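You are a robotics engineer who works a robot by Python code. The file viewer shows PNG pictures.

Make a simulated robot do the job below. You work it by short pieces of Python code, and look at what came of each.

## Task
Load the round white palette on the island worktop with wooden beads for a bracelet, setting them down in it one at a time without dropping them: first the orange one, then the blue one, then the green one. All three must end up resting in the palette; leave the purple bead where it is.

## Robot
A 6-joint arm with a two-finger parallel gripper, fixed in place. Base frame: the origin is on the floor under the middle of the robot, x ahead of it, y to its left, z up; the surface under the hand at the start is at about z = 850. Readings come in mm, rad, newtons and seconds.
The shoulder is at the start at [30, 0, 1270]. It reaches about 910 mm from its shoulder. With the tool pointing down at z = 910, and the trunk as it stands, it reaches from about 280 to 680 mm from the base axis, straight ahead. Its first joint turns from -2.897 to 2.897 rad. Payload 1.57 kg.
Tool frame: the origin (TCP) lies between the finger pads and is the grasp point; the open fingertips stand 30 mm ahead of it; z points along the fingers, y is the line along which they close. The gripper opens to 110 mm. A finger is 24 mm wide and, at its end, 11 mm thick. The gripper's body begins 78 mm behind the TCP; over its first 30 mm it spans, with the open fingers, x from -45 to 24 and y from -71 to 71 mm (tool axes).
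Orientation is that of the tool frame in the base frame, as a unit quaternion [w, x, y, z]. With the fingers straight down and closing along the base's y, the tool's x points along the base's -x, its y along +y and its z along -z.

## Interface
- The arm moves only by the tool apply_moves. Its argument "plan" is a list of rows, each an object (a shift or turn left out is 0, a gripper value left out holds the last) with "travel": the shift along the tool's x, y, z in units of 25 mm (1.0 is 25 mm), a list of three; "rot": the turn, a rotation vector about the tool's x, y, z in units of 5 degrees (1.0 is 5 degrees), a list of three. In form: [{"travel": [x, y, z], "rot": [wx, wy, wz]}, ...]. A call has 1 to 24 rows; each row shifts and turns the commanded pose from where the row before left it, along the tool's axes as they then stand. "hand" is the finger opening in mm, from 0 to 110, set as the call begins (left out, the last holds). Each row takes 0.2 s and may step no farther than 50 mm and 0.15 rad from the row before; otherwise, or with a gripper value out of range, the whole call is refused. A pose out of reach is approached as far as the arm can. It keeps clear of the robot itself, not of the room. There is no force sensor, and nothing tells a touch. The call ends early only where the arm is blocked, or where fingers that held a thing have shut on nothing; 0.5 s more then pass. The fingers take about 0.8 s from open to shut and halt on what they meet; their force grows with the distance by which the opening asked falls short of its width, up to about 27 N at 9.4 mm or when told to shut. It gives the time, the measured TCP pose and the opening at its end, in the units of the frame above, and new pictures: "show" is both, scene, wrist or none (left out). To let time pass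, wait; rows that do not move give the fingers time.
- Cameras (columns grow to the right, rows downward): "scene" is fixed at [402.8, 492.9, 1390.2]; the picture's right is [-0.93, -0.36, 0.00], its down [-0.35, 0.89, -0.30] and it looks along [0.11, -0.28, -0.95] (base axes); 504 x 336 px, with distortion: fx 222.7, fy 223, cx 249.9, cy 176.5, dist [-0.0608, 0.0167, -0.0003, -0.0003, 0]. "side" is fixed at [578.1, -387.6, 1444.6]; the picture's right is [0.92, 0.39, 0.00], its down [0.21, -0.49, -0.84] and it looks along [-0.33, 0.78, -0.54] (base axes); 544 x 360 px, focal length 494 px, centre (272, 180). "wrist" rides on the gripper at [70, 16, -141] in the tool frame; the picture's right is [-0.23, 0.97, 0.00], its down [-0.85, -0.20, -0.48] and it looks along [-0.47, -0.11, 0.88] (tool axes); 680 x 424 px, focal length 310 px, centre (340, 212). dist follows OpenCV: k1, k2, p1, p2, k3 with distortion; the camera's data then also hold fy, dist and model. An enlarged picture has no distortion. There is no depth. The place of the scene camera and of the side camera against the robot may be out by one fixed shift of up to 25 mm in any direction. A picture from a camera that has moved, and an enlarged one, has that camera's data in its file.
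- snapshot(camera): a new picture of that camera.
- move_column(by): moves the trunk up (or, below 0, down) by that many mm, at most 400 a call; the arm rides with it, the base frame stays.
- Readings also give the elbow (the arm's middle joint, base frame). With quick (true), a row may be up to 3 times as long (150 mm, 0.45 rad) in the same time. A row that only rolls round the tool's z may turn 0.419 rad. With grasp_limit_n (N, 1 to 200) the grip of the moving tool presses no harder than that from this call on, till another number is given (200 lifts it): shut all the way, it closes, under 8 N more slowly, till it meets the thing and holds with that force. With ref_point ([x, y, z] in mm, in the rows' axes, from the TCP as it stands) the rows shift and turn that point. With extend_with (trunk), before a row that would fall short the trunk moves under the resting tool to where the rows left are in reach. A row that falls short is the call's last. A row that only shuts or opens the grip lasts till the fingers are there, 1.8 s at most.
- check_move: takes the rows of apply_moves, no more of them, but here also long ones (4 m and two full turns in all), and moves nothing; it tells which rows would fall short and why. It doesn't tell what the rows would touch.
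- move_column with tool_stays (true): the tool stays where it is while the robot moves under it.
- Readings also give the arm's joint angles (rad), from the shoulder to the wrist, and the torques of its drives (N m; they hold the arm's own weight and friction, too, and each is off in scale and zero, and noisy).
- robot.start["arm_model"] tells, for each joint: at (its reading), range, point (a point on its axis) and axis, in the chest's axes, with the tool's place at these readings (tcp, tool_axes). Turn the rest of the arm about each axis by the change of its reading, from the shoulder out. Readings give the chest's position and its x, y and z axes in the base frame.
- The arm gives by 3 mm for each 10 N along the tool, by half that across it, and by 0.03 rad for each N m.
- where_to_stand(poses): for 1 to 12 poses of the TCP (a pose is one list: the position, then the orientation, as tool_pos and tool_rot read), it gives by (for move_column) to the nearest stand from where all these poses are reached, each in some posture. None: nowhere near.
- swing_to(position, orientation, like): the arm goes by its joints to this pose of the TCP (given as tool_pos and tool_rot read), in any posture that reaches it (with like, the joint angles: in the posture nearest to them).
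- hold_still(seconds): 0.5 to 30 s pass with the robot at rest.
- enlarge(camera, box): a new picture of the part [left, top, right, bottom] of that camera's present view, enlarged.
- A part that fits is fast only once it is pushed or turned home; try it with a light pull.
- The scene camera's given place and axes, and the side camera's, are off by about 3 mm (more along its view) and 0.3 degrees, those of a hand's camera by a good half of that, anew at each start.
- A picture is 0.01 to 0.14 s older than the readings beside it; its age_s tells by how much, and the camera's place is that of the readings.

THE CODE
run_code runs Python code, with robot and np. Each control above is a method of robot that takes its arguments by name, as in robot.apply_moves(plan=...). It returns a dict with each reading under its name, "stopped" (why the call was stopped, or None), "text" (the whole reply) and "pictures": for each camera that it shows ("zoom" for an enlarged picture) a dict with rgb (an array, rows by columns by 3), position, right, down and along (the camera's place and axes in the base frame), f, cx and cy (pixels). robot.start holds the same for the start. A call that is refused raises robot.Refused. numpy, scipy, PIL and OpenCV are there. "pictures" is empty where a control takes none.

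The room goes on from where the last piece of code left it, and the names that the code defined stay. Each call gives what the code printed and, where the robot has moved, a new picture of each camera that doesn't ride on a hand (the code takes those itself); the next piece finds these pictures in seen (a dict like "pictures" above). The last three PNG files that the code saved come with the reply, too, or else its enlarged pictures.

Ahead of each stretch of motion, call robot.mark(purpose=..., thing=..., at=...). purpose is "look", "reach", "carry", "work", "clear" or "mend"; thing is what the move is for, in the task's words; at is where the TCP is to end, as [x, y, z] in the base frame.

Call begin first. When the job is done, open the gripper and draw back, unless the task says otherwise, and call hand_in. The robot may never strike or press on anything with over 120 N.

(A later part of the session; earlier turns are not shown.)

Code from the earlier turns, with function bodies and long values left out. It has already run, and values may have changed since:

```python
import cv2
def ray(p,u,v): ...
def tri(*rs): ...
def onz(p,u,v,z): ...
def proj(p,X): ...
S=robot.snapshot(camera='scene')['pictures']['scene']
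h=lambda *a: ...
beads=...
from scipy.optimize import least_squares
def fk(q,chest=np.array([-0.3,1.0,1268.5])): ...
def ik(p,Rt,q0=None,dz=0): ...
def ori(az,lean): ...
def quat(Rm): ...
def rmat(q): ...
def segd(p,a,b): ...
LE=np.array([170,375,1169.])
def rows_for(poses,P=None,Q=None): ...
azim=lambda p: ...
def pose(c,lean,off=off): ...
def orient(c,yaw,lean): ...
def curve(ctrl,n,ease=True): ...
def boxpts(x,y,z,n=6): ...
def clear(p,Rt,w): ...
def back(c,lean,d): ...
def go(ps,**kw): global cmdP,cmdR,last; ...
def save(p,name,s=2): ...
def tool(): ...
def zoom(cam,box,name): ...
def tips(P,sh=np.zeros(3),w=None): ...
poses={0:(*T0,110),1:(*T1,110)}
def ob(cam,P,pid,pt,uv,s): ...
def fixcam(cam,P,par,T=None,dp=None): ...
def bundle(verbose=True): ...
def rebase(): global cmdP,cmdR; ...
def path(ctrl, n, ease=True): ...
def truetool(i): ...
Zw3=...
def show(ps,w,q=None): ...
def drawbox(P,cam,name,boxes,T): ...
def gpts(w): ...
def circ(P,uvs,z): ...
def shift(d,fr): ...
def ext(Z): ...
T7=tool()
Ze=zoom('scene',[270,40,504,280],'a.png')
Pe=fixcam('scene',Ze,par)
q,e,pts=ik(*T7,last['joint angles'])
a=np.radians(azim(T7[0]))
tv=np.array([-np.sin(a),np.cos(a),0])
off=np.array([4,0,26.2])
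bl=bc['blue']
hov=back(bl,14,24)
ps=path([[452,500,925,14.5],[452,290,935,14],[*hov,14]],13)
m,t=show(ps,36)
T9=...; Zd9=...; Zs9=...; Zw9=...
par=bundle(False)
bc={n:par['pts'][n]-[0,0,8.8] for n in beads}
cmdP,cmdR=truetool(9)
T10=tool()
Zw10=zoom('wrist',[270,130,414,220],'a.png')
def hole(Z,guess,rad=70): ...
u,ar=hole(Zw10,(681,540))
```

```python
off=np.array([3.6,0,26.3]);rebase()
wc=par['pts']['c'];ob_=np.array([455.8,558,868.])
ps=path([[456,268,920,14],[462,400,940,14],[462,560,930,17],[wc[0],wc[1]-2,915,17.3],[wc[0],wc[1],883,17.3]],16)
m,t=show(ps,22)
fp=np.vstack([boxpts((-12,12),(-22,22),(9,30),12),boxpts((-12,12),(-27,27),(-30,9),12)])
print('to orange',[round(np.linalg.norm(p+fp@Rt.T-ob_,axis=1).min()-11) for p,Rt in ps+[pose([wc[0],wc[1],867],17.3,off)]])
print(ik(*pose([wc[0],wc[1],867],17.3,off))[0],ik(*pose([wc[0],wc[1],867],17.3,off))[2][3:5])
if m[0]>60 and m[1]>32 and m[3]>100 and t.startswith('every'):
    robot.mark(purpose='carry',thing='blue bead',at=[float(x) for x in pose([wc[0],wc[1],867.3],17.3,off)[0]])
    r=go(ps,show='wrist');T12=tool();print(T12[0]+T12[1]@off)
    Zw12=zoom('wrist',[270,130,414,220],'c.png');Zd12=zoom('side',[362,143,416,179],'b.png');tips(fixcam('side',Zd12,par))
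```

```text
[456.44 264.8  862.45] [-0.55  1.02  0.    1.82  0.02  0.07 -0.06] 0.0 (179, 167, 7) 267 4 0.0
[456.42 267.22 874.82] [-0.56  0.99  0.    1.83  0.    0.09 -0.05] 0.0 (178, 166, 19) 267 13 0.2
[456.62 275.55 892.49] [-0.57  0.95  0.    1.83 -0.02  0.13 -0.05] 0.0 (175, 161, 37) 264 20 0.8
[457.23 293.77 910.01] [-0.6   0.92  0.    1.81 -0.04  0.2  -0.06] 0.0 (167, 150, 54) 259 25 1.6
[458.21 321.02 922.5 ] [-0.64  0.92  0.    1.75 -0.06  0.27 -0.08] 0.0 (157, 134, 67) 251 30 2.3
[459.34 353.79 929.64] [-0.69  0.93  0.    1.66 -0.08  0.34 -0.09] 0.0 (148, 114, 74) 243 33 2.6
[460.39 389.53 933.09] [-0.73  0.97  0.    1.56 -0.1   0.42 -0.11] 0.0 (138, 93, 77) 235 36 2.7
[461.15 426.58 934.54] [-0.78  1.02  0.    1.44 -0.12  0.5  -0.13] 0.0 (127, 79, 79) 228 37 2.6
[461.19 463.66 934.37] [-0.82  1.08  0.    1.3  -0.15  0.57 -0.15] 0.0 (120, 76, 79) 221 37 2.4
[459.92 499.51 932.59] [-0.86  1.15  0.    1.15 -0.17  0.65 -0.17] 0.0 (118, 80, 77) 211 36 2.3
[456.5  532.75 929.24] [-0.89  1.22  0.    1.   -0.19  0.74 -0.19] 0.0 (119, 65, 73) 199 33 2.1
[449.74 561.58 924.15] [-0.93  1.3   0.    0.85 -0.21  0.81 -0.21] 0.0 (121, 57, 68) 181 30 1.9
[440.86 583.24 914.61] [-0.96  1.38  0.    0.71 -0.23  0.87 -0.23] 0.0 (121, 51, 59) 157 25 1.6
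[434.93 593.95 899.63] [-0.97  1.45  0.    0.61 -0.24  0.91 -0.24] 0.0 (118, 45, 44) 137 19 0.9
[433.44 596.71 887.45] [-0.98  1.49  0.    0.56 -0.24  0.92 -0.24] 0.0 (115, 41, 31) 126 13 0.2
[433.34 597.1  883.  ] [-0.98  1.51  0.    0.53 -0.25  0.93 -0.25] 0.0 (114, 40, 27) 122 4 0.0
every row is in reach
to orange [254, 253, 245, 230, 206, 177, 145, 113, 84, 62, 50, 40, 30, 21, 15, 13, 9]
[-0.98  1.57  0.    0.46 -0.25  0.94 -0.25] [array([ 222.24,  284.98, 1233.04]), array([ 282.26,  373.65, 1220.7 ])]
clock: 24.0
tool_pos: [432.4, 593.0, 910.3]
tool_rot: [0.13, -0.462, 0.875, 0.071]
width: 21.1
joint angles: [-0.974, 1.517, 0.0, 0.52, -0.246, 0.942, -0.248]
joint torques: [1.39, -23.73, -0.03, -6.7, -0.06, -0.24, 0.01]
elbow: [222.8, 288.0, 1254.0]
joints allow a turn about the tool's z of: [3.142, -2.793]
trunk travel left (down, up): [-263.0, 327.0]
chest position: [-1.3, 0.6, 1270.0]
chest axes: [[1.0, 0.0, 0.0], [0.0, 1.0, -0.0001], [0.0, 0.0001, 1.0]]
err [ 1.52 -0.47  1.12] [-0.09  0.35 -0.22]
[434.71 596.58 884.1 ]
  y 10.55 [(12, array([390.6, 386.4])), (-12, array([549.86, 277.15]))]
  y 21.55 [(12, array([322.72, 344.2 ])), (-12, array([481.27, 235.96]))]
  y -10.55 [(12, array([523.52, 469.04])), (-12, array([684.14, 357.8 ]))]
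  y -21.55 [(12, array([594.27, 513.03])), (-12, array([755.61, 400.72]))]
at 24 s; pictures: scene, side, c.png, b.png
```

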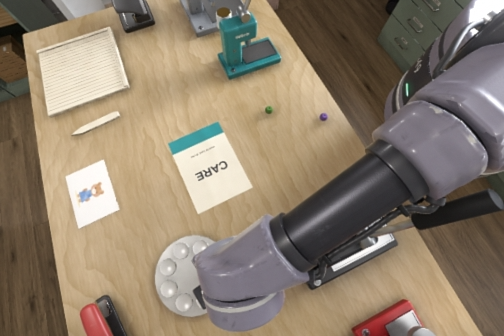

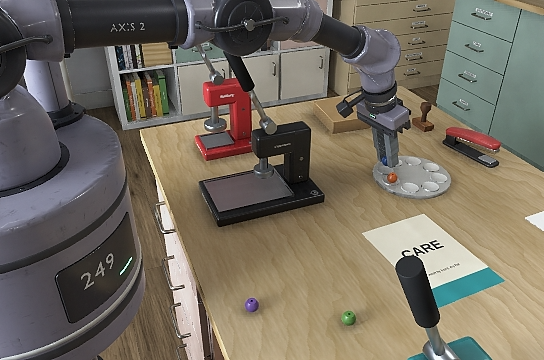

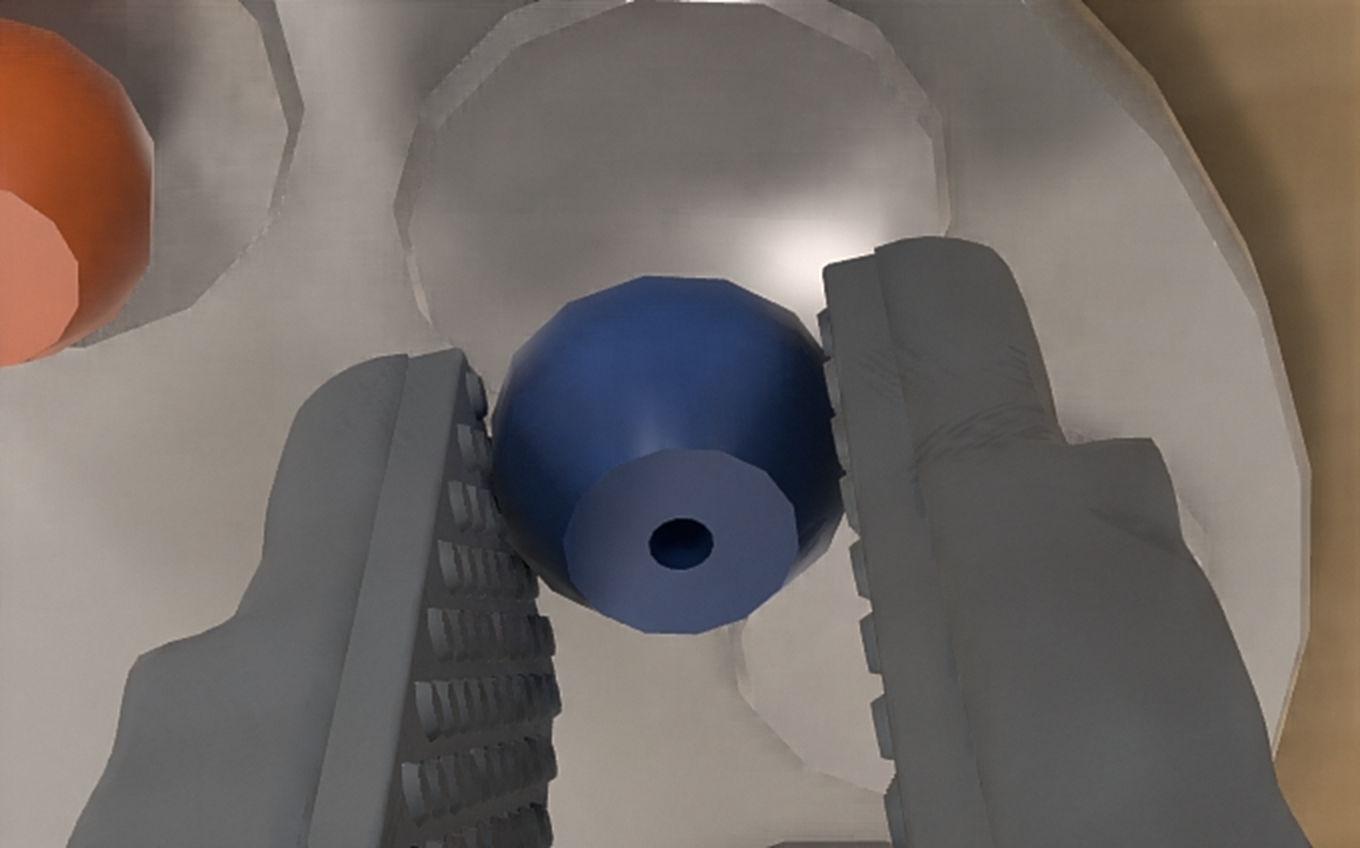

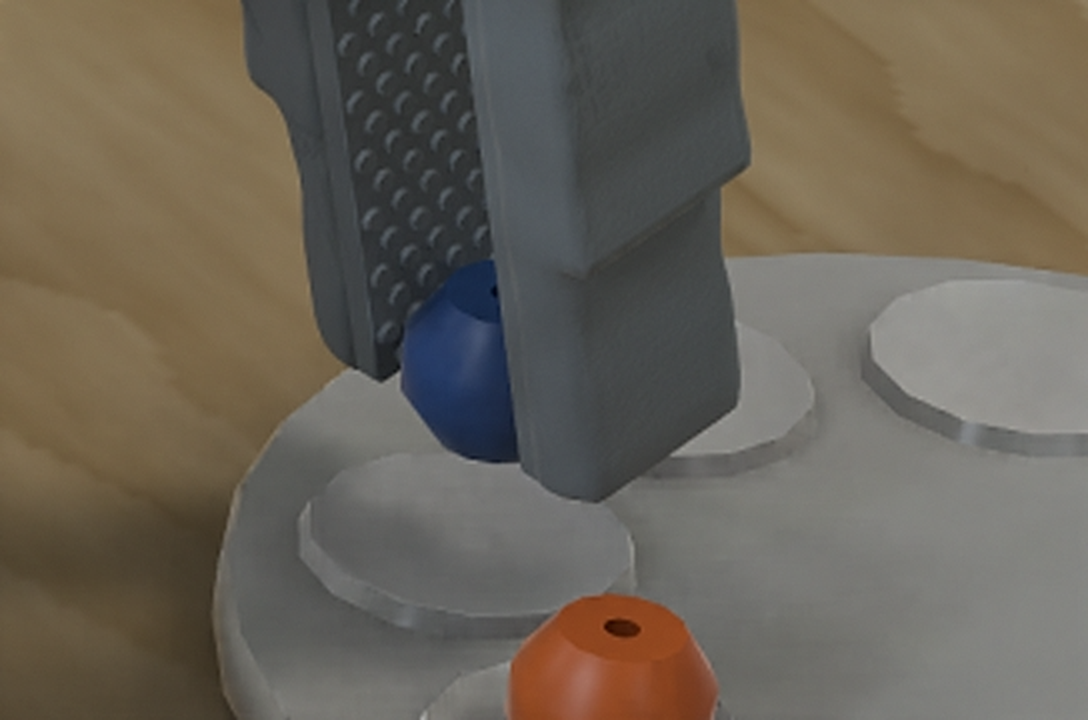

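```python
def gap(Zw,Zd,Tt,k,rimw,rims,uw,us):
    P=fixcam('wrist',Zw,par,Tt);Q=fixcam('side',Zd,par);cs_=[]
    for cam,rim in ((P,rimw),(Q,rims)):
        X=np.array([onz(cam,*h(*uv),861.56)[:2] for uv in rim]);c=least_squares(lambda c:np.linalg.norm(X-c,axis=1)-17.95,par['pts'][k][:2]).x;print(c);cs_.append(ray(cam,*proj(cam,[*c,861.56])))
    w_,e1=tri(*cs_);t_,e2=tri(ray(P,*h(*uw)),ray(Q,*h(*us)));print(w_,e1[0],t_,e2[0]);return t_-w_-[0,0,17.6]
g=gap(Zw12,Zd12,T12,'c',[(409,225),(440,127),(521,46),(640,4),(765,6),(871,57),(933,148),(433,329)],[(311,510),(336,476),(384,455),(309,546),(343,578),(400,602),(472,615),(537,612),(628,562),(627,530)],(681,544),(509,292))
print(g,'by readings',T12[0]+T12[1]@off-[wc[0],wc[1],867.6])
dz=-(0.5*(g[2]+1.4)+0.5*((T12[0]+T12[1]@off)[2]-867.6))-0.8;print(dz)
rebase();ps=shift([-1.5,0.7,dz],[.3,.6,.82,.94,1]);t=robot.check_move(plan=rows_for(ps))['text'];print(t)
if -18.5<dz<-16 and t.startswith('every'):
    r=go(ps,show='wrist');T13=tool();print(T13[0]+T13[1]@off)
    Zw13=zoom('wrist',[270,130,414,220],'c.png');Zd13=zoom('side',[362,143,416,179],'b.png')
```

```text
[433.31 597.36]
[432.69 596.66]
[432.92 597.07 861.57] 0.3892438326064008 [433.78 594.72 894.04] 0.05221009293313685
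[ 0.86 -2.35 14.87] by readings [ 1.37 -0.52 16.5 ]
-17.186255330148253
every row is in reach
clock: 25.1
tool_pos: [430.7, 594.7, 894.4]
tool_rot: [0.131, -0.462, 0.874, 0.072]
width: 21.1
joint angles: [-0.977, 1.587, 0.0, 0.424, -0.255, 0.969, -0.253]
joint torques: [-0.06, -21.99, -0.69, -5.8, 0.22, 0.03, 0.01]
elbow: [221.2, 282.3, 1228.8]
joints allow a turn about the tool's z of: [3.142, -2.618]
trunk travel left (down, up): [-263.0, 327.0]
chest position: [-1.5, 0.5, 1270.4]
chest axes: [[1.0, 0.0, 0.0001], [0.0, 1.0, 0.0002], [-0.0001, -0.0002, 1.0]]
err [-0.2   1.    1.29] [ 0.16 -0.06  0.06]
[433.04 598.36 868.21]
at 25 s; pictures: scene, side, c.png, b.png
```

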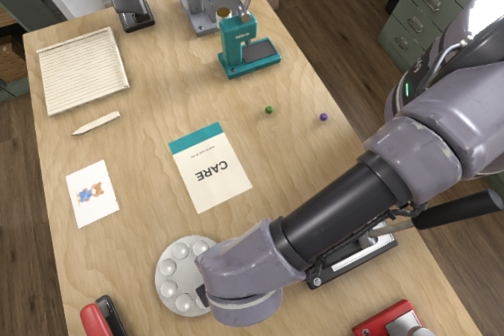

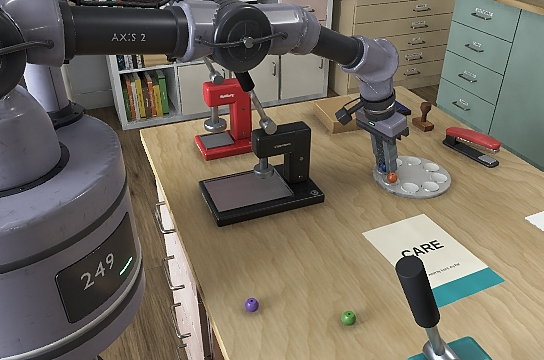

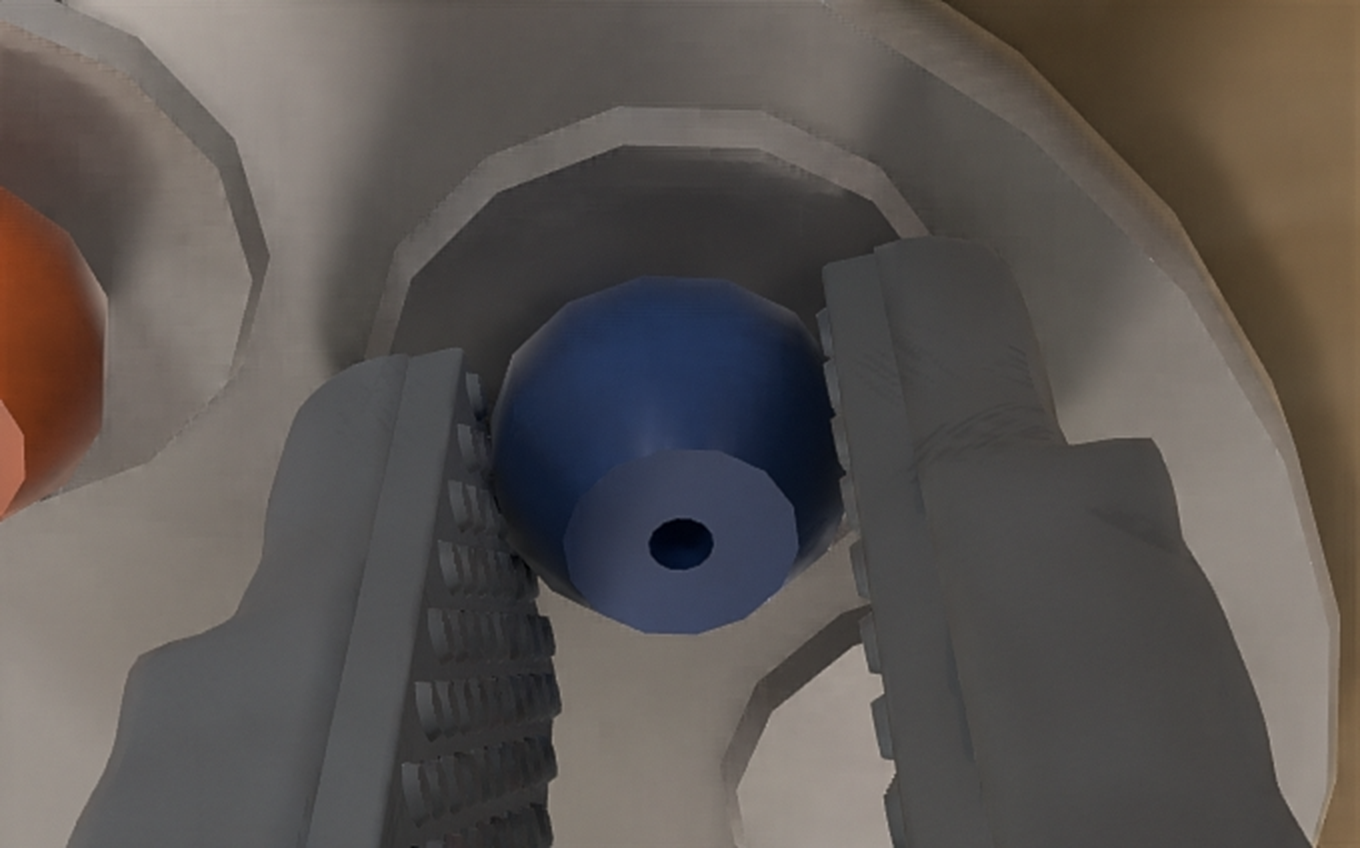

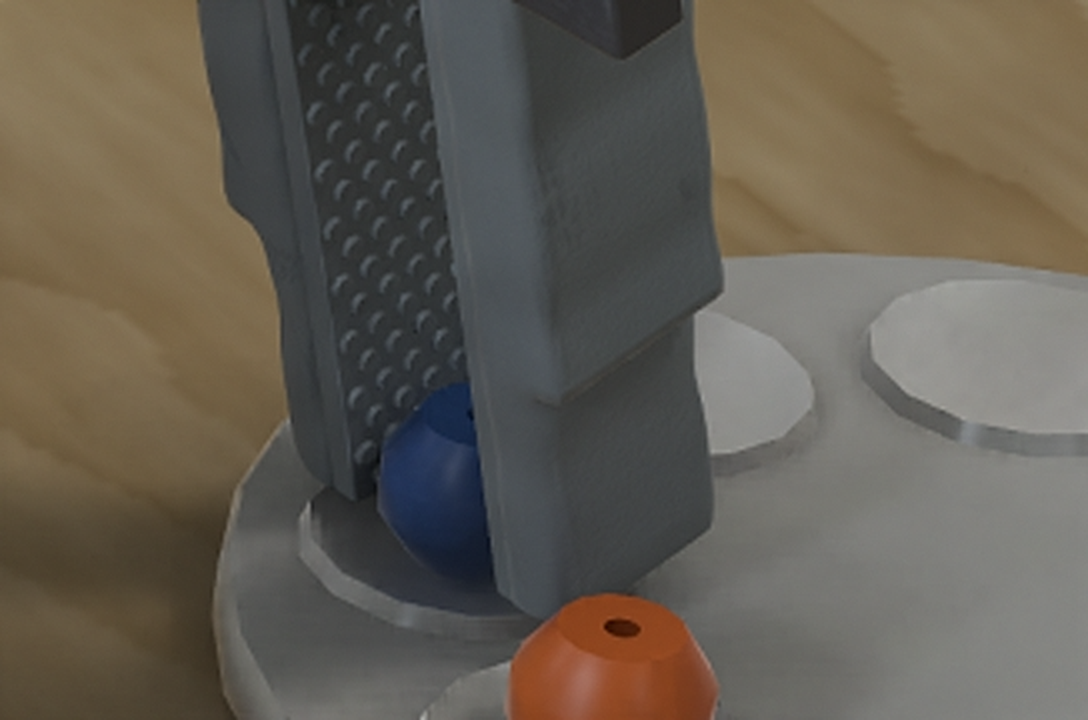

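```python
rimc_s=[(311,510),(336,476),(384,455),(309,546),(343,578),(400,602),(472,615),(537,612),(628,562),(627,530)]
g=gap(Zw13,Zd13,T13,'c',[(411,280),(498,192),(627,146),(760,149),(872,202)],rimc_s,(681,544),(485,414));print(g)
if g[2]<-0.7:
    robot.mark(purpose='clear',thing='blue bead',at=[float(x) for x in T13[0]+[-2,-3,38]])
    rebase();r=go([(cmdP,cmdR)],hand=31,show='wrist');T14=tool()
    Zw14=zoom('wrist',[240,120,414,228],'c.png');Zd14=zoom('side',[362,143,416,179],'b.png')
```

```text
[432.36 597.38]
[432.69 596.66]
[432.59 597.66 860.97] 0.07704394081947641 [432.61 597.14 876.65] 0.16876481590919187
[ 0.02 -0.51 -1.92]
clock: 25.9
tool_pos: [429.9, 592.9, 893.2]
tool_rot: [0.131, -0.462, 0.874, 0.072]
width: 30.8
joint angles: [-0.977, 1.587, 0.0, 0.428, -0.255, 0.965, -0.251]
joint torques: [0.85, -24.09, -0.05, -6.41, -0.01, -0.32, 0.03]
elbow: [221.2, 282.3, 1228.8]
joints allow a turn about the tool's z of: [3.142, -2.618]
trunk travel left (down, up): [-263.0, 327.0]
chest position: [-1.5, 0.6, 1270.4]
chest axes: [[1.0, 0.0, 0.0001], [0.0, 1.0, 0.0001], [-0.0001, -0.0001, 1.0]]
err [-0.8 -1.8 -1.2] [0. 0. 0.]
at 26 s; pictures: scene, side, c.png, b.png
```

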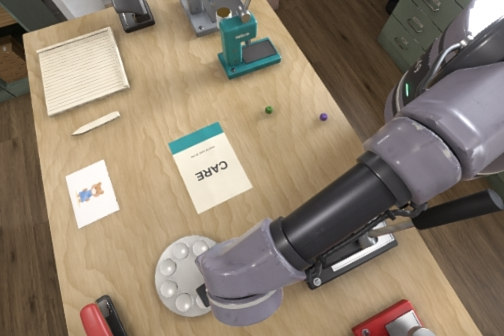

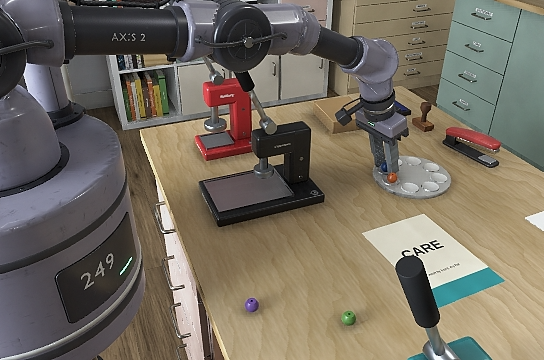

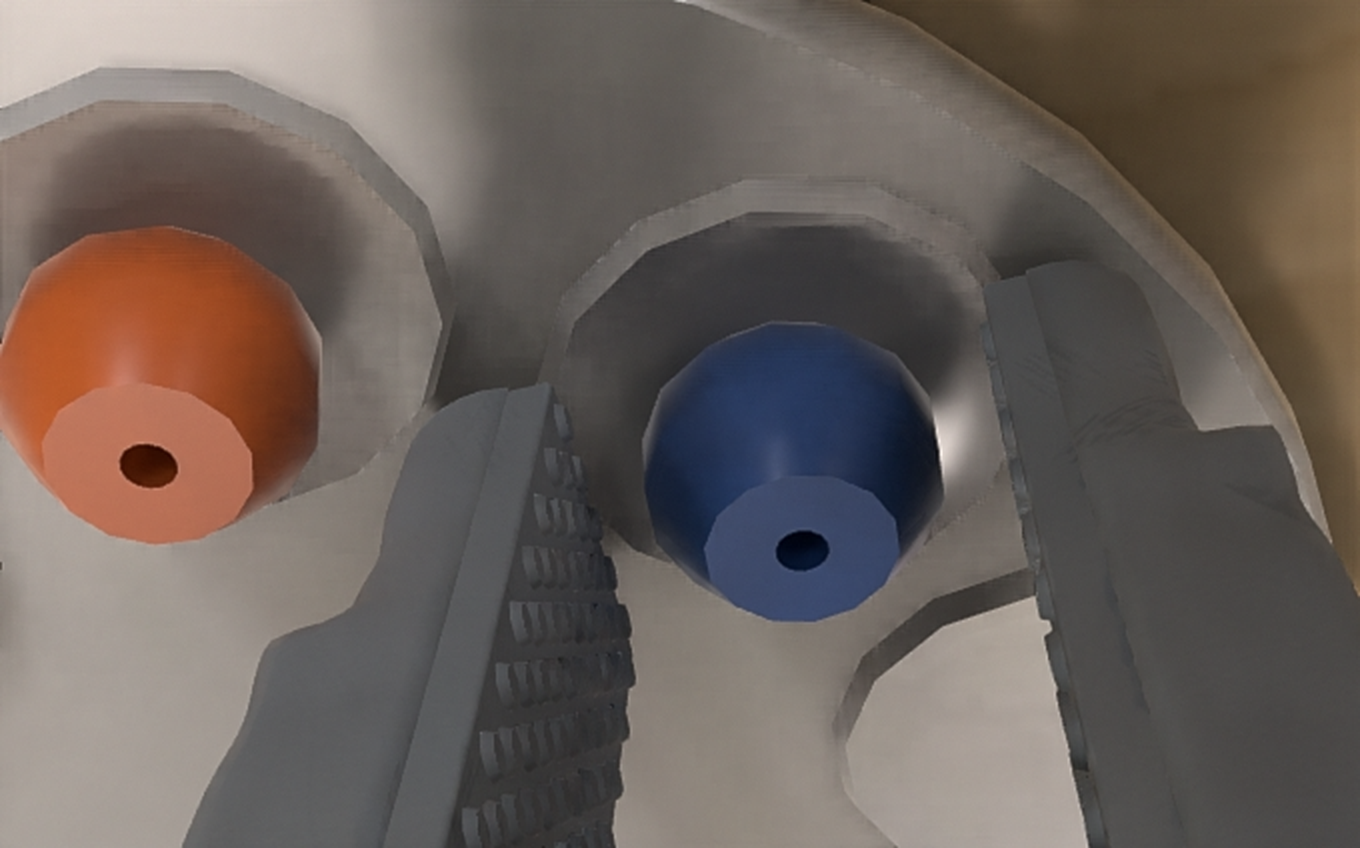

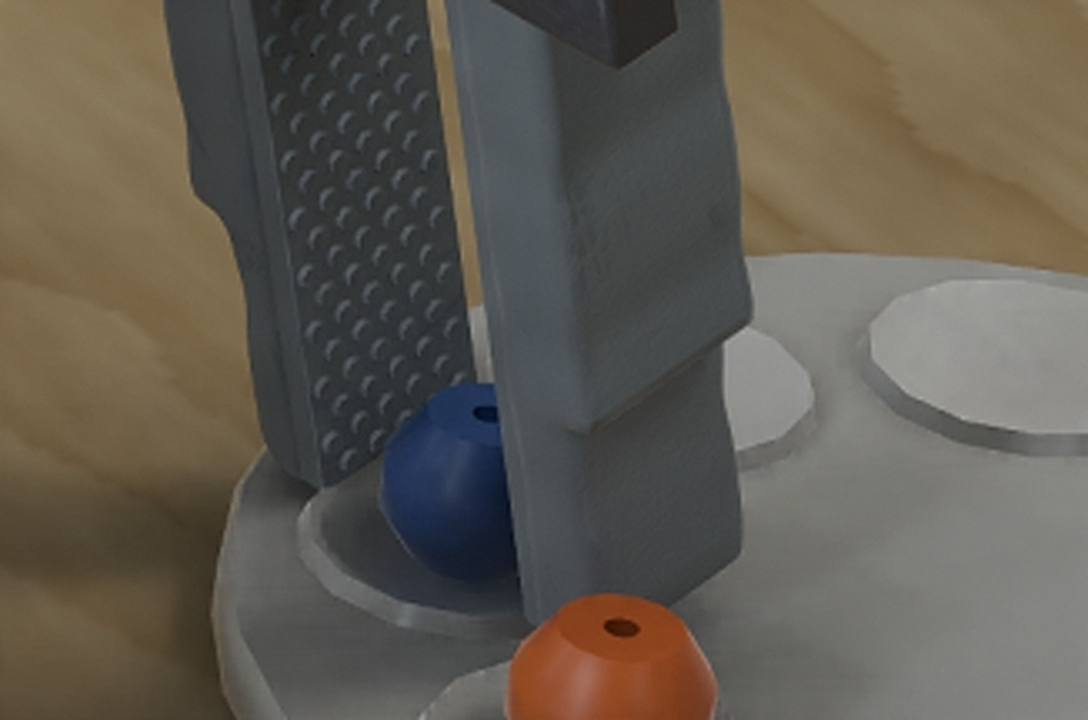

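```python
Sf=fixcam('scene',S,par)
teal=np.array([onz(Sf,u/3,v/3,z) for u,v,z in [(690,225,870),(843,170,870),(655,165,870),(665,95,1000),(768,70,1000),(665,95,970),(768,70,970)]]+[[555,-40,1150],[552,19,1100]]);print(teal)
off=np.array([4,0,26.2]);gr=bc['green'];hov=back(gr,17,24)
rebase()
r=go(shift([-2,-3,40],[.2,.6,1]))
ps=path([[445,555,932,17],[472,330,940,16],[468,160,932,17],[*hov,17]],16)
m,t=show(ps,36)
dt=min(np.linalg.norm((p+gpts(36)@Rt.T)[:,None]-teal[None],axis=2).min() for p,Rt in ps+[pose(gr,17,off)]);print('teal',dt)
if m[0]>60 and m[1]>35 and m[3]>110 and dt>70 and t.startswith('every'):
    robot.mark(purpose='reach',thing='green bead',at=[float(x) for x in pose(gr,17,off)[0]])
    r=go(ps,hand=36,show='wrist');T15=tool()
    Zw15=zoom('wrist',[270,120,414,210],'c.png');Zs15=zoom('scene',[238,75,318,130],'a.png');Zd15=zoom('side',[303,275,393,335],'b.png')
    print(2*proj(fixcam('wrist',Zw15,par,T15),par['pts']['green']));tips(fixcam('side',Zd15,par));tips(fixcam('scene',Zs15,par))
```

```text
[[ 617.52   86.14  870.  ]
 [ 502.38  -32.51  870.  ]
 [ 679.78   29.05  870.  ]
 [ 629.69   79.78 1000.  ]
 [ 563.82   25.01 1000.  ]
 [ 648.09   46.82  970.  ]
 [ 577.09  -12.22  970.  ]
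 [ 555.    -40.   1150.  ]
 [ 552.     19.   1100.  ]]
clock: 27.0
tool_pos: [427.1, 591.4, 933.0]
tool_rot: [0.132, -0.462, 0.874, 0.072]
width: 30.8
joint angles: [-0.977, 1.415, 0.0, 0.663, -0.232, 0.887, -0.229]
joint torques: [0.35, -23.18, -0.47, -6.78, -0.1, -0.25, -0.02]
elbow: [221.6, 285.2, 1288.1]
joints allow a turn about the tool's z of: [3.142, -2.793]
trunk travel left (down, up): [-263.0, 327.0]
chest position: [-1.2, 0.8, 1270.4]
chest axes: [[1.0, 0.0, -0.0001], [0.0, 1.0, -0.0001], [0.0001, 0.0001, 1.0]]
err [-0.8  1.5 -0.2] [ 0.05 -0.1  -0.01]
[431.6  588.86 909.58] [-0.97  1.39  0.    0.71 -0.22  0.87 -0.23] 0.0 (116, 46, 53) 151 5 0.3
[435.53 575.62 915.4 ] [-0.95  1.33  0.    0.81 -0.21  0.82 -0.21] 0.0 (114, 47, 59) 167 15 0.9
[440.53 553.73 921.68] [-0.93  1.26  0.    0.95 -0.19  0.74 -0.19] 0.0 (109, 49, 66) 184 23 1.4
[445.77 524.43 927.03] [-0.9   1.18  0.    1.11 -0.16  0.65 -0.17] 0.0 (106, 60, 71) 197 30 1.8
[450.85 489.23 931.05] [-0.86  1.1   0.    1.26 -0.14  0.56 -0.15] 0.0 (107, 71, 75) 208 36 2.3
[455.53 449.65 933.75] [-0.81  1.04  0.    1.41 -0.11  0.47 -0.12] 0.0 (115, 68, 78) 218 40 2.7
[459.64 407.16 935.31] [-0.76  0.98  0.    1.54 -0.09  0.39 -0.1 ] 0.0 (129, 84, 79) 228 43 3.1
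[463.03 363.19 935.94] [-0.7   0.92  0.    1.67 -0.07  0.3  -0.08] 0.0 (148, 111, 80) 240 44 3.5
[465.54 319.15 935.89] [-0.63  0.88  0.    1.78 -0.05  0.23 -0.06] 0.0 (164, 141, 80) 255 44 3.7
[467.17 276.48 934.75] [-0.56  0.85  0.    1.87 -0.03  0.15 -0.05] 0.0 (185, 170, 79) 273 43 3.9
[468.05 236.68 931.47] [-0.49  0.83  0.    1.95 -0.01  0.08 -0.03] 0.0 (206, 196, 75) 291 40 3.9
[468.37 201.54 924.85] [-0.43  0.83  0.    2.01  0.03  0.02 -0.04] 0.0 (227, 219, 69) 308 36 3.7
[468.35 173.48 913.77] [-0.37  0.84  0.    2.04 -0.   -0.04  0.02] 0.0 (245, 237, 58) 323 30 3.1
[468.25 155.61 898.99] [-0.34  0.88  0.    2.05  0.02 -0.1   0.03] 0.0 (255, 247, 43) 332 23 2.0
[468.24 148.15 886.03] [-0.32  0.91  0.    2.04  0.03 -0.13  0.03] 0.0 (258, 250, 30) 336 15 0.9
[468.26 146.53 880.98] [-0.32  0.93  0.    2.04  0.04 -0.14  0.03] 0.0 (259, 251, 25) 337 5 0.2
every row is in reach
teal 81.79565195220879
clock: 30.6
tool_pos: [465.4, 146.4, 907.3]
tool_rot: [0.148, -0.158, 0.976, 0.025]
width: 36.0
joint angles: [-0.325, 0.93, 0.0, 2.044, 0.045, -0.155, 0.037]
joint torques: [0.26, -16.34, 0.21, -2.19, -0.16, -0.25, 0.03]
elbow: [311.4, 94.9, 1445.9]
joints allow a turn about the tool's z of: [2.967, -3.142]
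trunk travel left (down, up): [-263.0, 327.0]
chest position: [-1.4, 0.9, 1270.4]
chest axes: [[1.0, 0.0, 0.0], [0.0, 1.0, -0.0002], [0.0, 0.0002, 1.0]]
err [0.78 1.08 0.09] [ 0.19 -0.21 -0.  ]
[657.82 487.72]
  y 18.0 [(12, array([461.48, 304.85])), (-12, array([647.49, 276.26]))]
  y 29.0 [(12, array([458.55, 241.82])), (-12, array([642.28, 213.13]))]
  y -18.0 [(12, array([471.61, 522.31])), (-12, array([665.46, 494.15]))]
  y -29.0 [(12, array([474.87, 592.4 ])), (-12, array([671.26, 564.41]))]
  y 18.0 [(12, array([453.81, 454.71])), (-12, array([354.32, 431.97]))]
  y 29.0 [(12, array([453.05, 497.06])), (-12, array([352.98, 474.65]))]
  y -18.0 [(12, array([456.24, 319.43])), (-12, array([358.61, 295.65]))]
  y -29.0 [(12, array([456.96, 279.08])), (-12, array([359.89, 254.99]))]
at 31 s; pictures: scene, side, c.png, a.png, b.png
```

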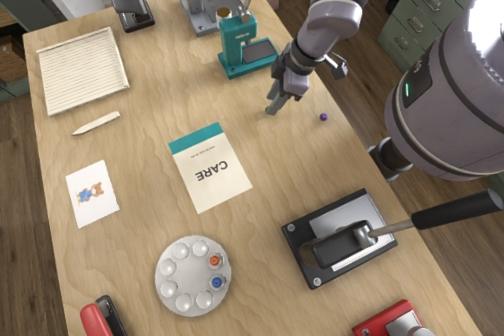

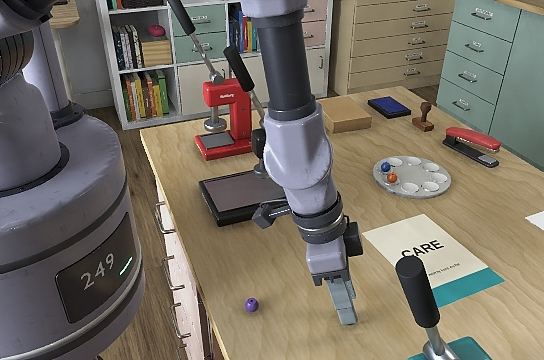

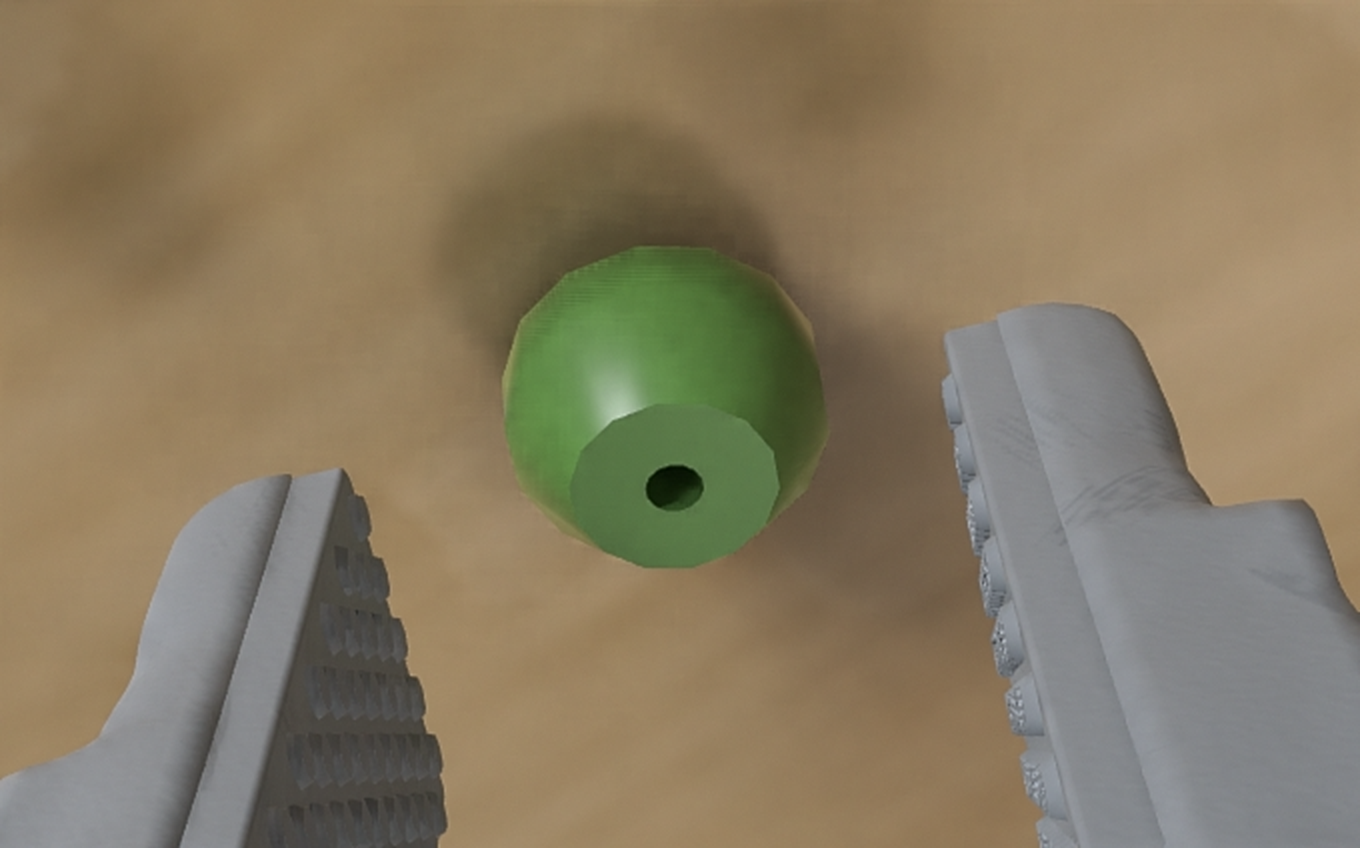

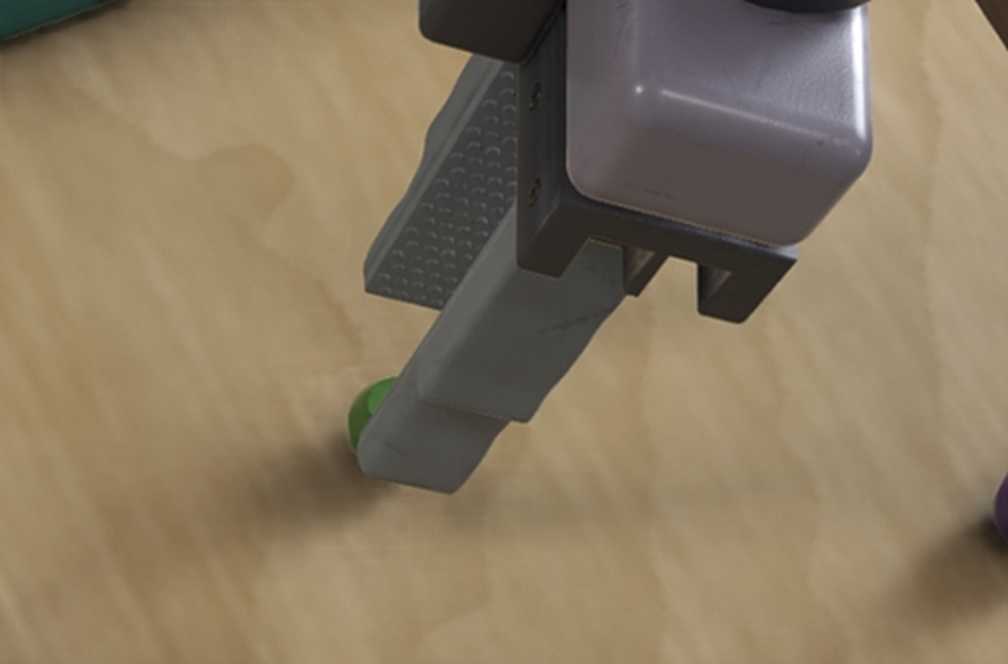

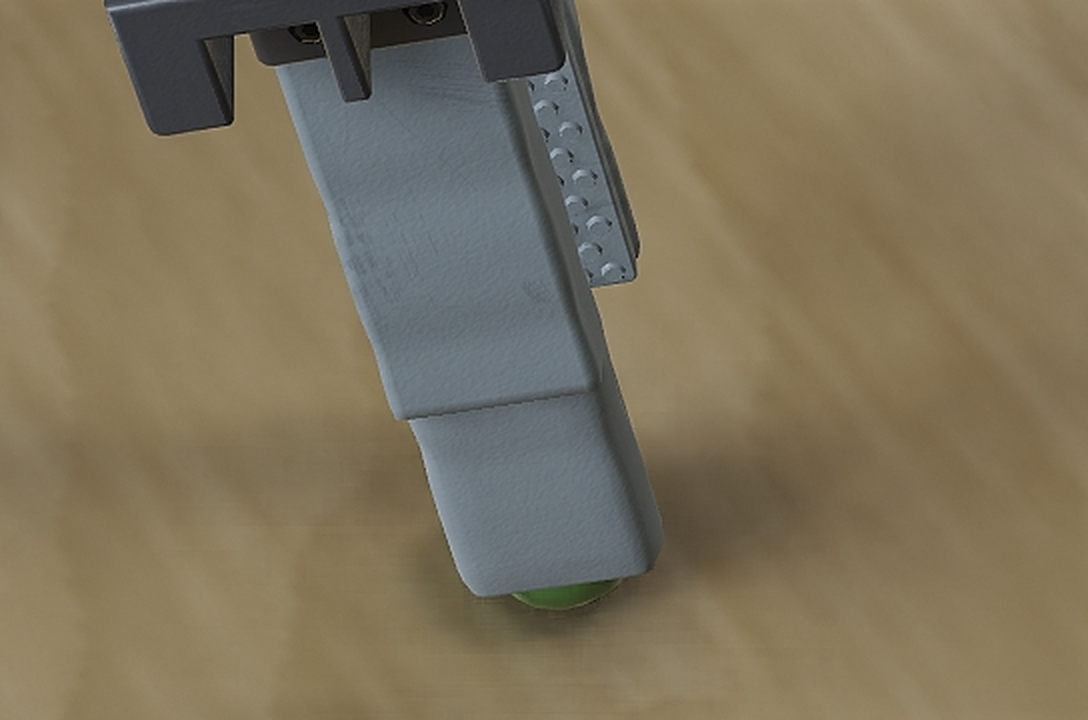

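```python
poses[15]=(*T15,36.0)
ob('wrist',Zw15,15,'green',(675,487.5),3);ob('scene',Zs15,15,(-1,-1),(365,291),2);ob('side',Zd15,15,(-1,1),(637,280),2);ob('side',Zd15,15,(0,-2),(563,585),4)
par=bundle(False);bc={n:par['pts'][n]-[0,0,8.8] for n in beads}
cmdP,cmdR=truetool(15);print(cmdP-T15[0],bc['green'],cmdR.T@(bc['green']-cmdP))
r=go(shift(bc['green']-(cmdP+cmdR@off),[.25,.6,.87,1]),show='wrist');T16=tool()
Zw16=zoom('wrist',[270,130,414,220],'a.png')
u,ar=hole(Zw16,(681,545));print('hole',u,ar,T16[1].T@(bc['green']-T16[0]))
if np.linalg.norm(u-[680,543])<35 and 450<ar<900:
    r=go([(cmdP,cmdR)],hand=0,show='wrist');T17=tool()
    Zw17=zoom('wrist',[270,130,414,220],'c.png');print(T17[1].T@(bc['green']-T17[0]))
```

```text
[-0.25 -0.65 -0.04] [474.87 149.26 858.03] [ 4.74  0.19 50.08]
clock: 31.7
tool_pos: [470.9, 147.5, 883.9]
tool_rot: [0.148, -0.158, 0.976, 0.024]
width: 36.0
joint angles: [-0.326, 1.004, 0.0, 1.99, 0.054, -0.175, 0.038]
joint torques: [0.62, -17.33, -0.26, -1.62, -0.01, -0.27, -0.02]
elbow: [323.0, 95.9, 1423.4]
joints allow a turn about the tool's z of: [2.967, -2.967]
trunk travel left (down, up): [-263.0, 327.0]
chest position: [-1.3, 0.7, 1270.4]
chest axes: [[1.0, 0.0, -0.0001], [0.0, 1.0, 0.0], [0.0001, 0.0, 1.0]]
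err [-0.23 -0.47 -0.34] [-0.09 -0.02  0.  ]
hole [675.23 564.92] 571 [ 3.54  0.41 25.98]
clock: 33.3
tool_pos: [470.8, 147.5, 884.0]
tool_rot: [0.148, -0.158, 0.976, 0.024]
width: 20.5
joint angles: [-0.326, 1.002, 0.0, 1.99, 0.056, -0.175, 0.037]
joint torques: [0.8, -16.66, 0.03, -1.84, -0.03, -0.24, 0.05]
elbow: [323.0, 95.9, 1423.4]
joints allow a turn about the tool's z of: [2.967, -2.967]
trunk travel left (down, up): [-263.0, 327.0]
chest position: [-1.4, 0.7, 1270.4]
chest axes: [[1.0, 0.0, 0.0], [0.0, 1.0, 0.0], [0.0, 0.0, 1.0]]
err [-0.33 -0.47 -0.24] [-0.09 -0.02  0.  ]
[ 3.48  0.38 26.11]
at 33 s; pictures: scene, side, a.png, c.png
```

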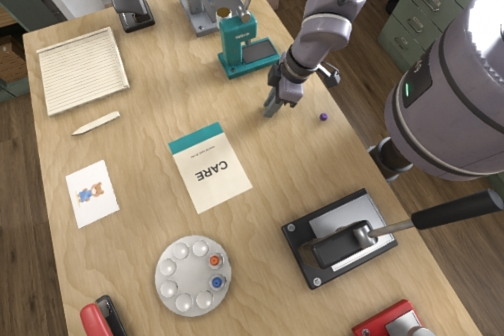

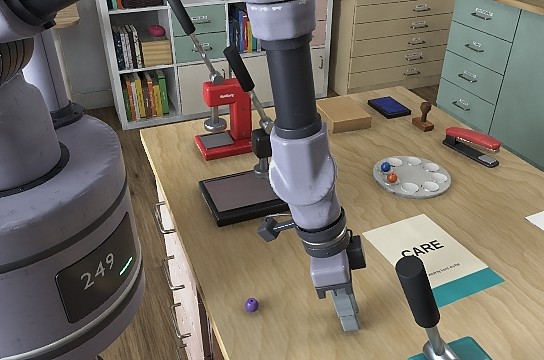

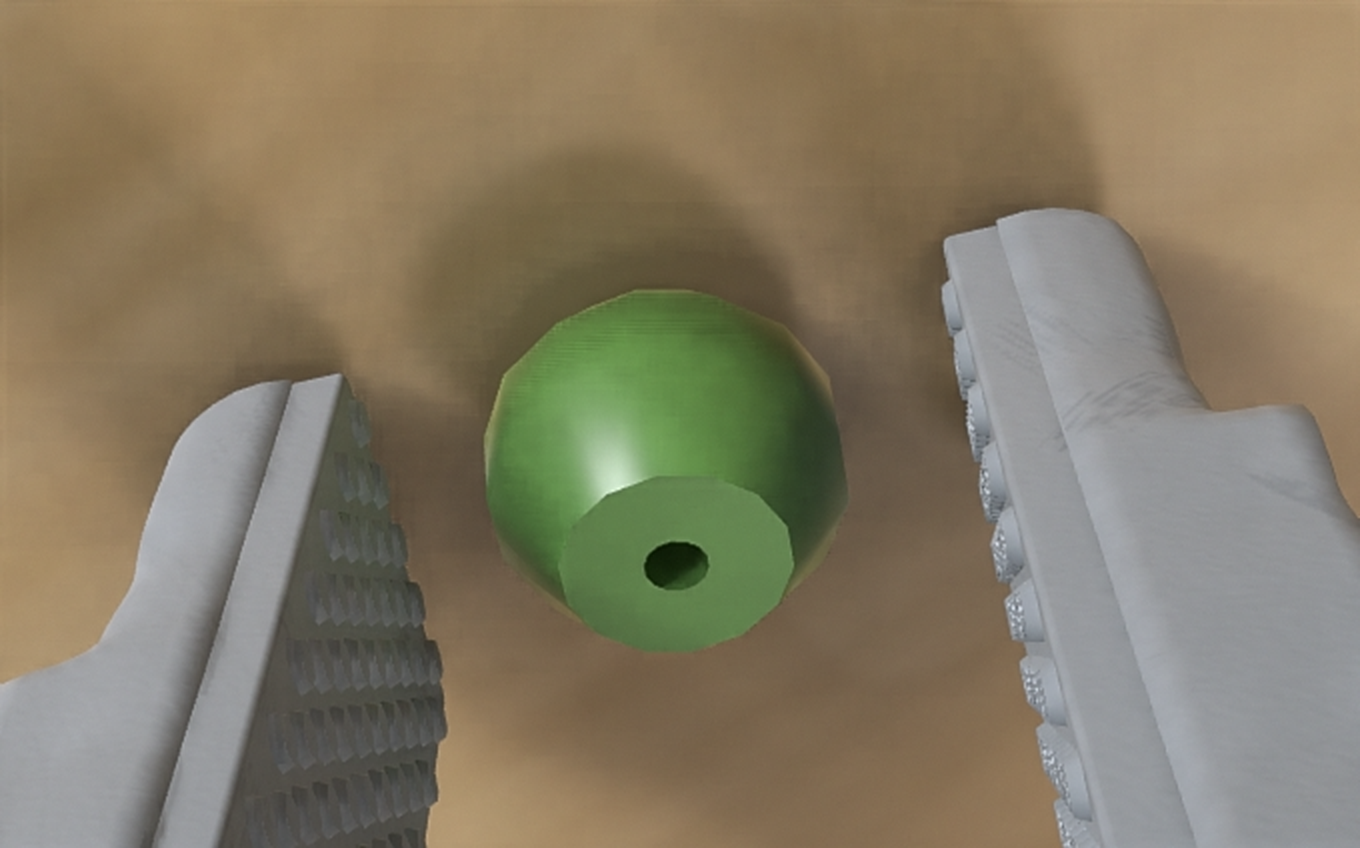

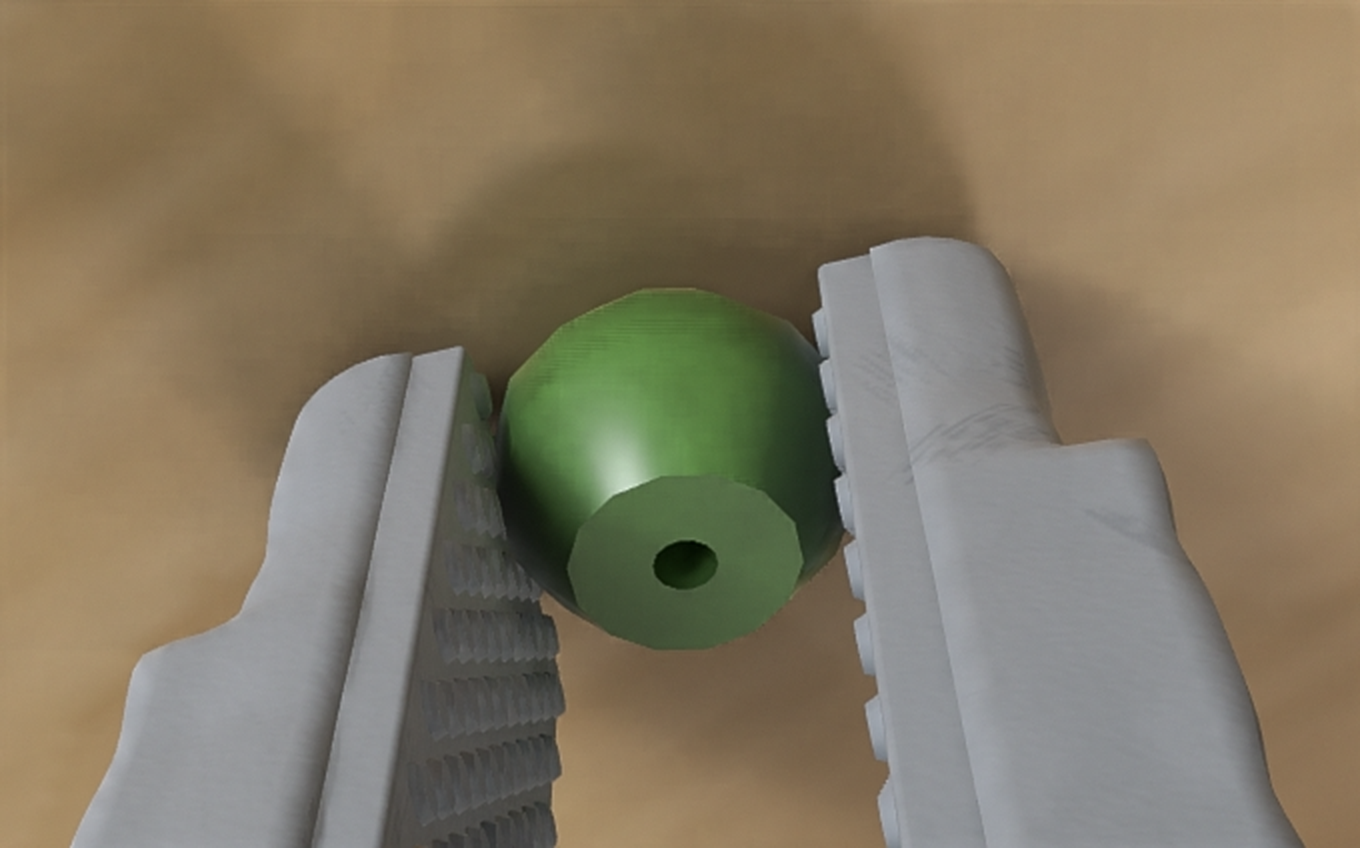

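```python
off=np.array([3.3,0,26.1]);rebase()
wa=par['pts']['a']
ps=path([[474,153,920,17],[482,300,940,17],[493,535,930,17.3],[wa[0],wa[1],883,17.3]],16)
m,t=show(ps,22)
print('to orange',[round(np.linalg.norm(p+fp@Rt.T-ob_,axis=1).min()-11) for p,Rt in ps+[pose([wa[0],wa[1],867],17.3,off)]])
if m[0]>60 and m[1]>35 and m[3]>110 and t.startswith('every'):
    robot.mark(purpose='carry',thing='green bead',at=[float(x) for x in pose([wa[0],wa[1],867.5],17.3,off)[0]])
    r=go(ps,show='wrist');T18=tool();print(T18[0]+T18[1]@off)
    Zw18=zoom('wrist',[270,125,414,215],'c.png');Zd18=zoom('side',[380,163,434,199],'b.png');tips(fixcam('side',Zd18,par))
```

```text
[475.07 149.44 863.1 ] [-0.32  0.98  0.    2.    0.04 -0.16  0.04] 0.0 (260, 252, 7) 337 5 0.1
[474.95 152.81 876.87] [-0.33  0.95  0.    2.01  0.04 -0.13  0.03] 0.0 (258, 250, 21) 336 14 0.4
[475.19 164.32 895.54] [-0.35  0.9   0.    2.02  0.02 -0.08  0.02] 0.0 (253, 245, 39) 330 22 1.3
[476.11 187.51 912.02] [-0.4   0.86  0.    2.    0.03 -0.02 -0.02] 0.0 (240, 232, 56) 319 28 2.5
[477.62 219.54 922.73] [-0.45  0.85  0.    1.95 -0.02  0.05 -0.01] 0.0 (222, 213, 66) 303 34 3.3
[479.48 256.81 928.7 ] [-0.52  0.86  0.    1.88 -0.03  0.12 -0.03] 0.0 (203, 189, 72) 287 38 3.6
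[481.5  297.09 931.62] [-0.58  0.89  0.    1.79 -0.05  0.19 -0.05] 0.0 (186, 164, 75) 272 40 3.6
[483.58 338.76 932.85] [-0.64  0.93  0.    1.68 -0.07  0.27 -0.07] 0.0 (172, 138, 77) 260 42 3.4
[485.65 380.46 932.83] [-0.69  0.98  0.    1.55 -0.09  0.36 -0.09] 0.0 (156, 115, 77) 249 42 3.1
[487.71 420.81 931.17] [-0.74  1.04  0.    1.41 -0.12  0.45 -0.11] 0.0 (145, 101, 75) 240 40 2.7
[489.75 458.37 927.41] [-0.78  1.12  0.    1.25 -0.14  0.55 -0.14] 0.0 (139, 99, 71) 231 38 2.3
[491.75 491.57 921.03] [-0.82  1.2   0.    1.08 -0.17  0.65 -0.17] 0.0 (138, 90, 65) 220 34 1.9
[493.68 518.48 911.59] [-0.84  1.3   0.    0.9  -0.19  0.75 -0.19] 0.0 (141, 78, 55) 203 29 1.4
[495.42 536.64 899.34] [-0.86  1.4   0.    0.73 -0.22  0.83 -0.22] 0.0 (144, 73, 43) 181 22 0.9
[496.65 544.62 887.76] [-0.86  1.47  0.    0.61 -0.23  0.89 -0.23] 0.0 (144, 72, 31) 166 14 0.3
[497.08 546.17 883.  ] [-0.86  1.49  0.    0.57 -0.24  0.9  -0.24] 0.0 (144, 72, 27) 161 5 0.1
every row is in reach
to orange [370, 367, 358, 337, 307, 271, 233, 194, 156, 120, 88, 62, 40, 22, 13, 11, 7]
clock: 36.9
tool_pos: [493.6, 544.0, 907.8]
tool_rot: [0.135, -0.413, 0.899, 0.061]
width: 20.5
joint angles: [-0.866, 1.515, 0.0, 0.529, -0.25, 0.934, -0.241]
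joint torques: [0.72, -23.77, -0.23, -6.68, 0.0, -0.15, 0.08]
elbow: [253.7, 261.5, 1254.3]
joints allow a turn about the tool's z of: [3.142, -2.793]
trunk travel left (down, up): [-263.0, 327.0]
chest position: [-1.4, 0.7, 1270.4]
chest axes: [[1.0, 0.0, 0.0], [0.0, 1.0, 0.0], [0.0, 0.0, 1.0]]
err [-0.48  1.34 -1.1 ] [-0.27  0.09 -0.09]
[496.56 547.37 881.88]
  y 10.25 [(12, array([508.05, 338.09])), (-12, array([689.56, 231.67]))]
  y 21.25 [(12, array([441.7 , 288.45])), (-12, array([622.08, 183.09]))]
  y -10.25 [(12, array([634.57, 432.73])), (-12, array([818.21, 324.28]))]
  y -21.25 [(12, array([704.04, 484.7 ])), (-12, array([888.84, 375.13]))]
at 37 s; pictures: scene, side, c.png, b.png
```

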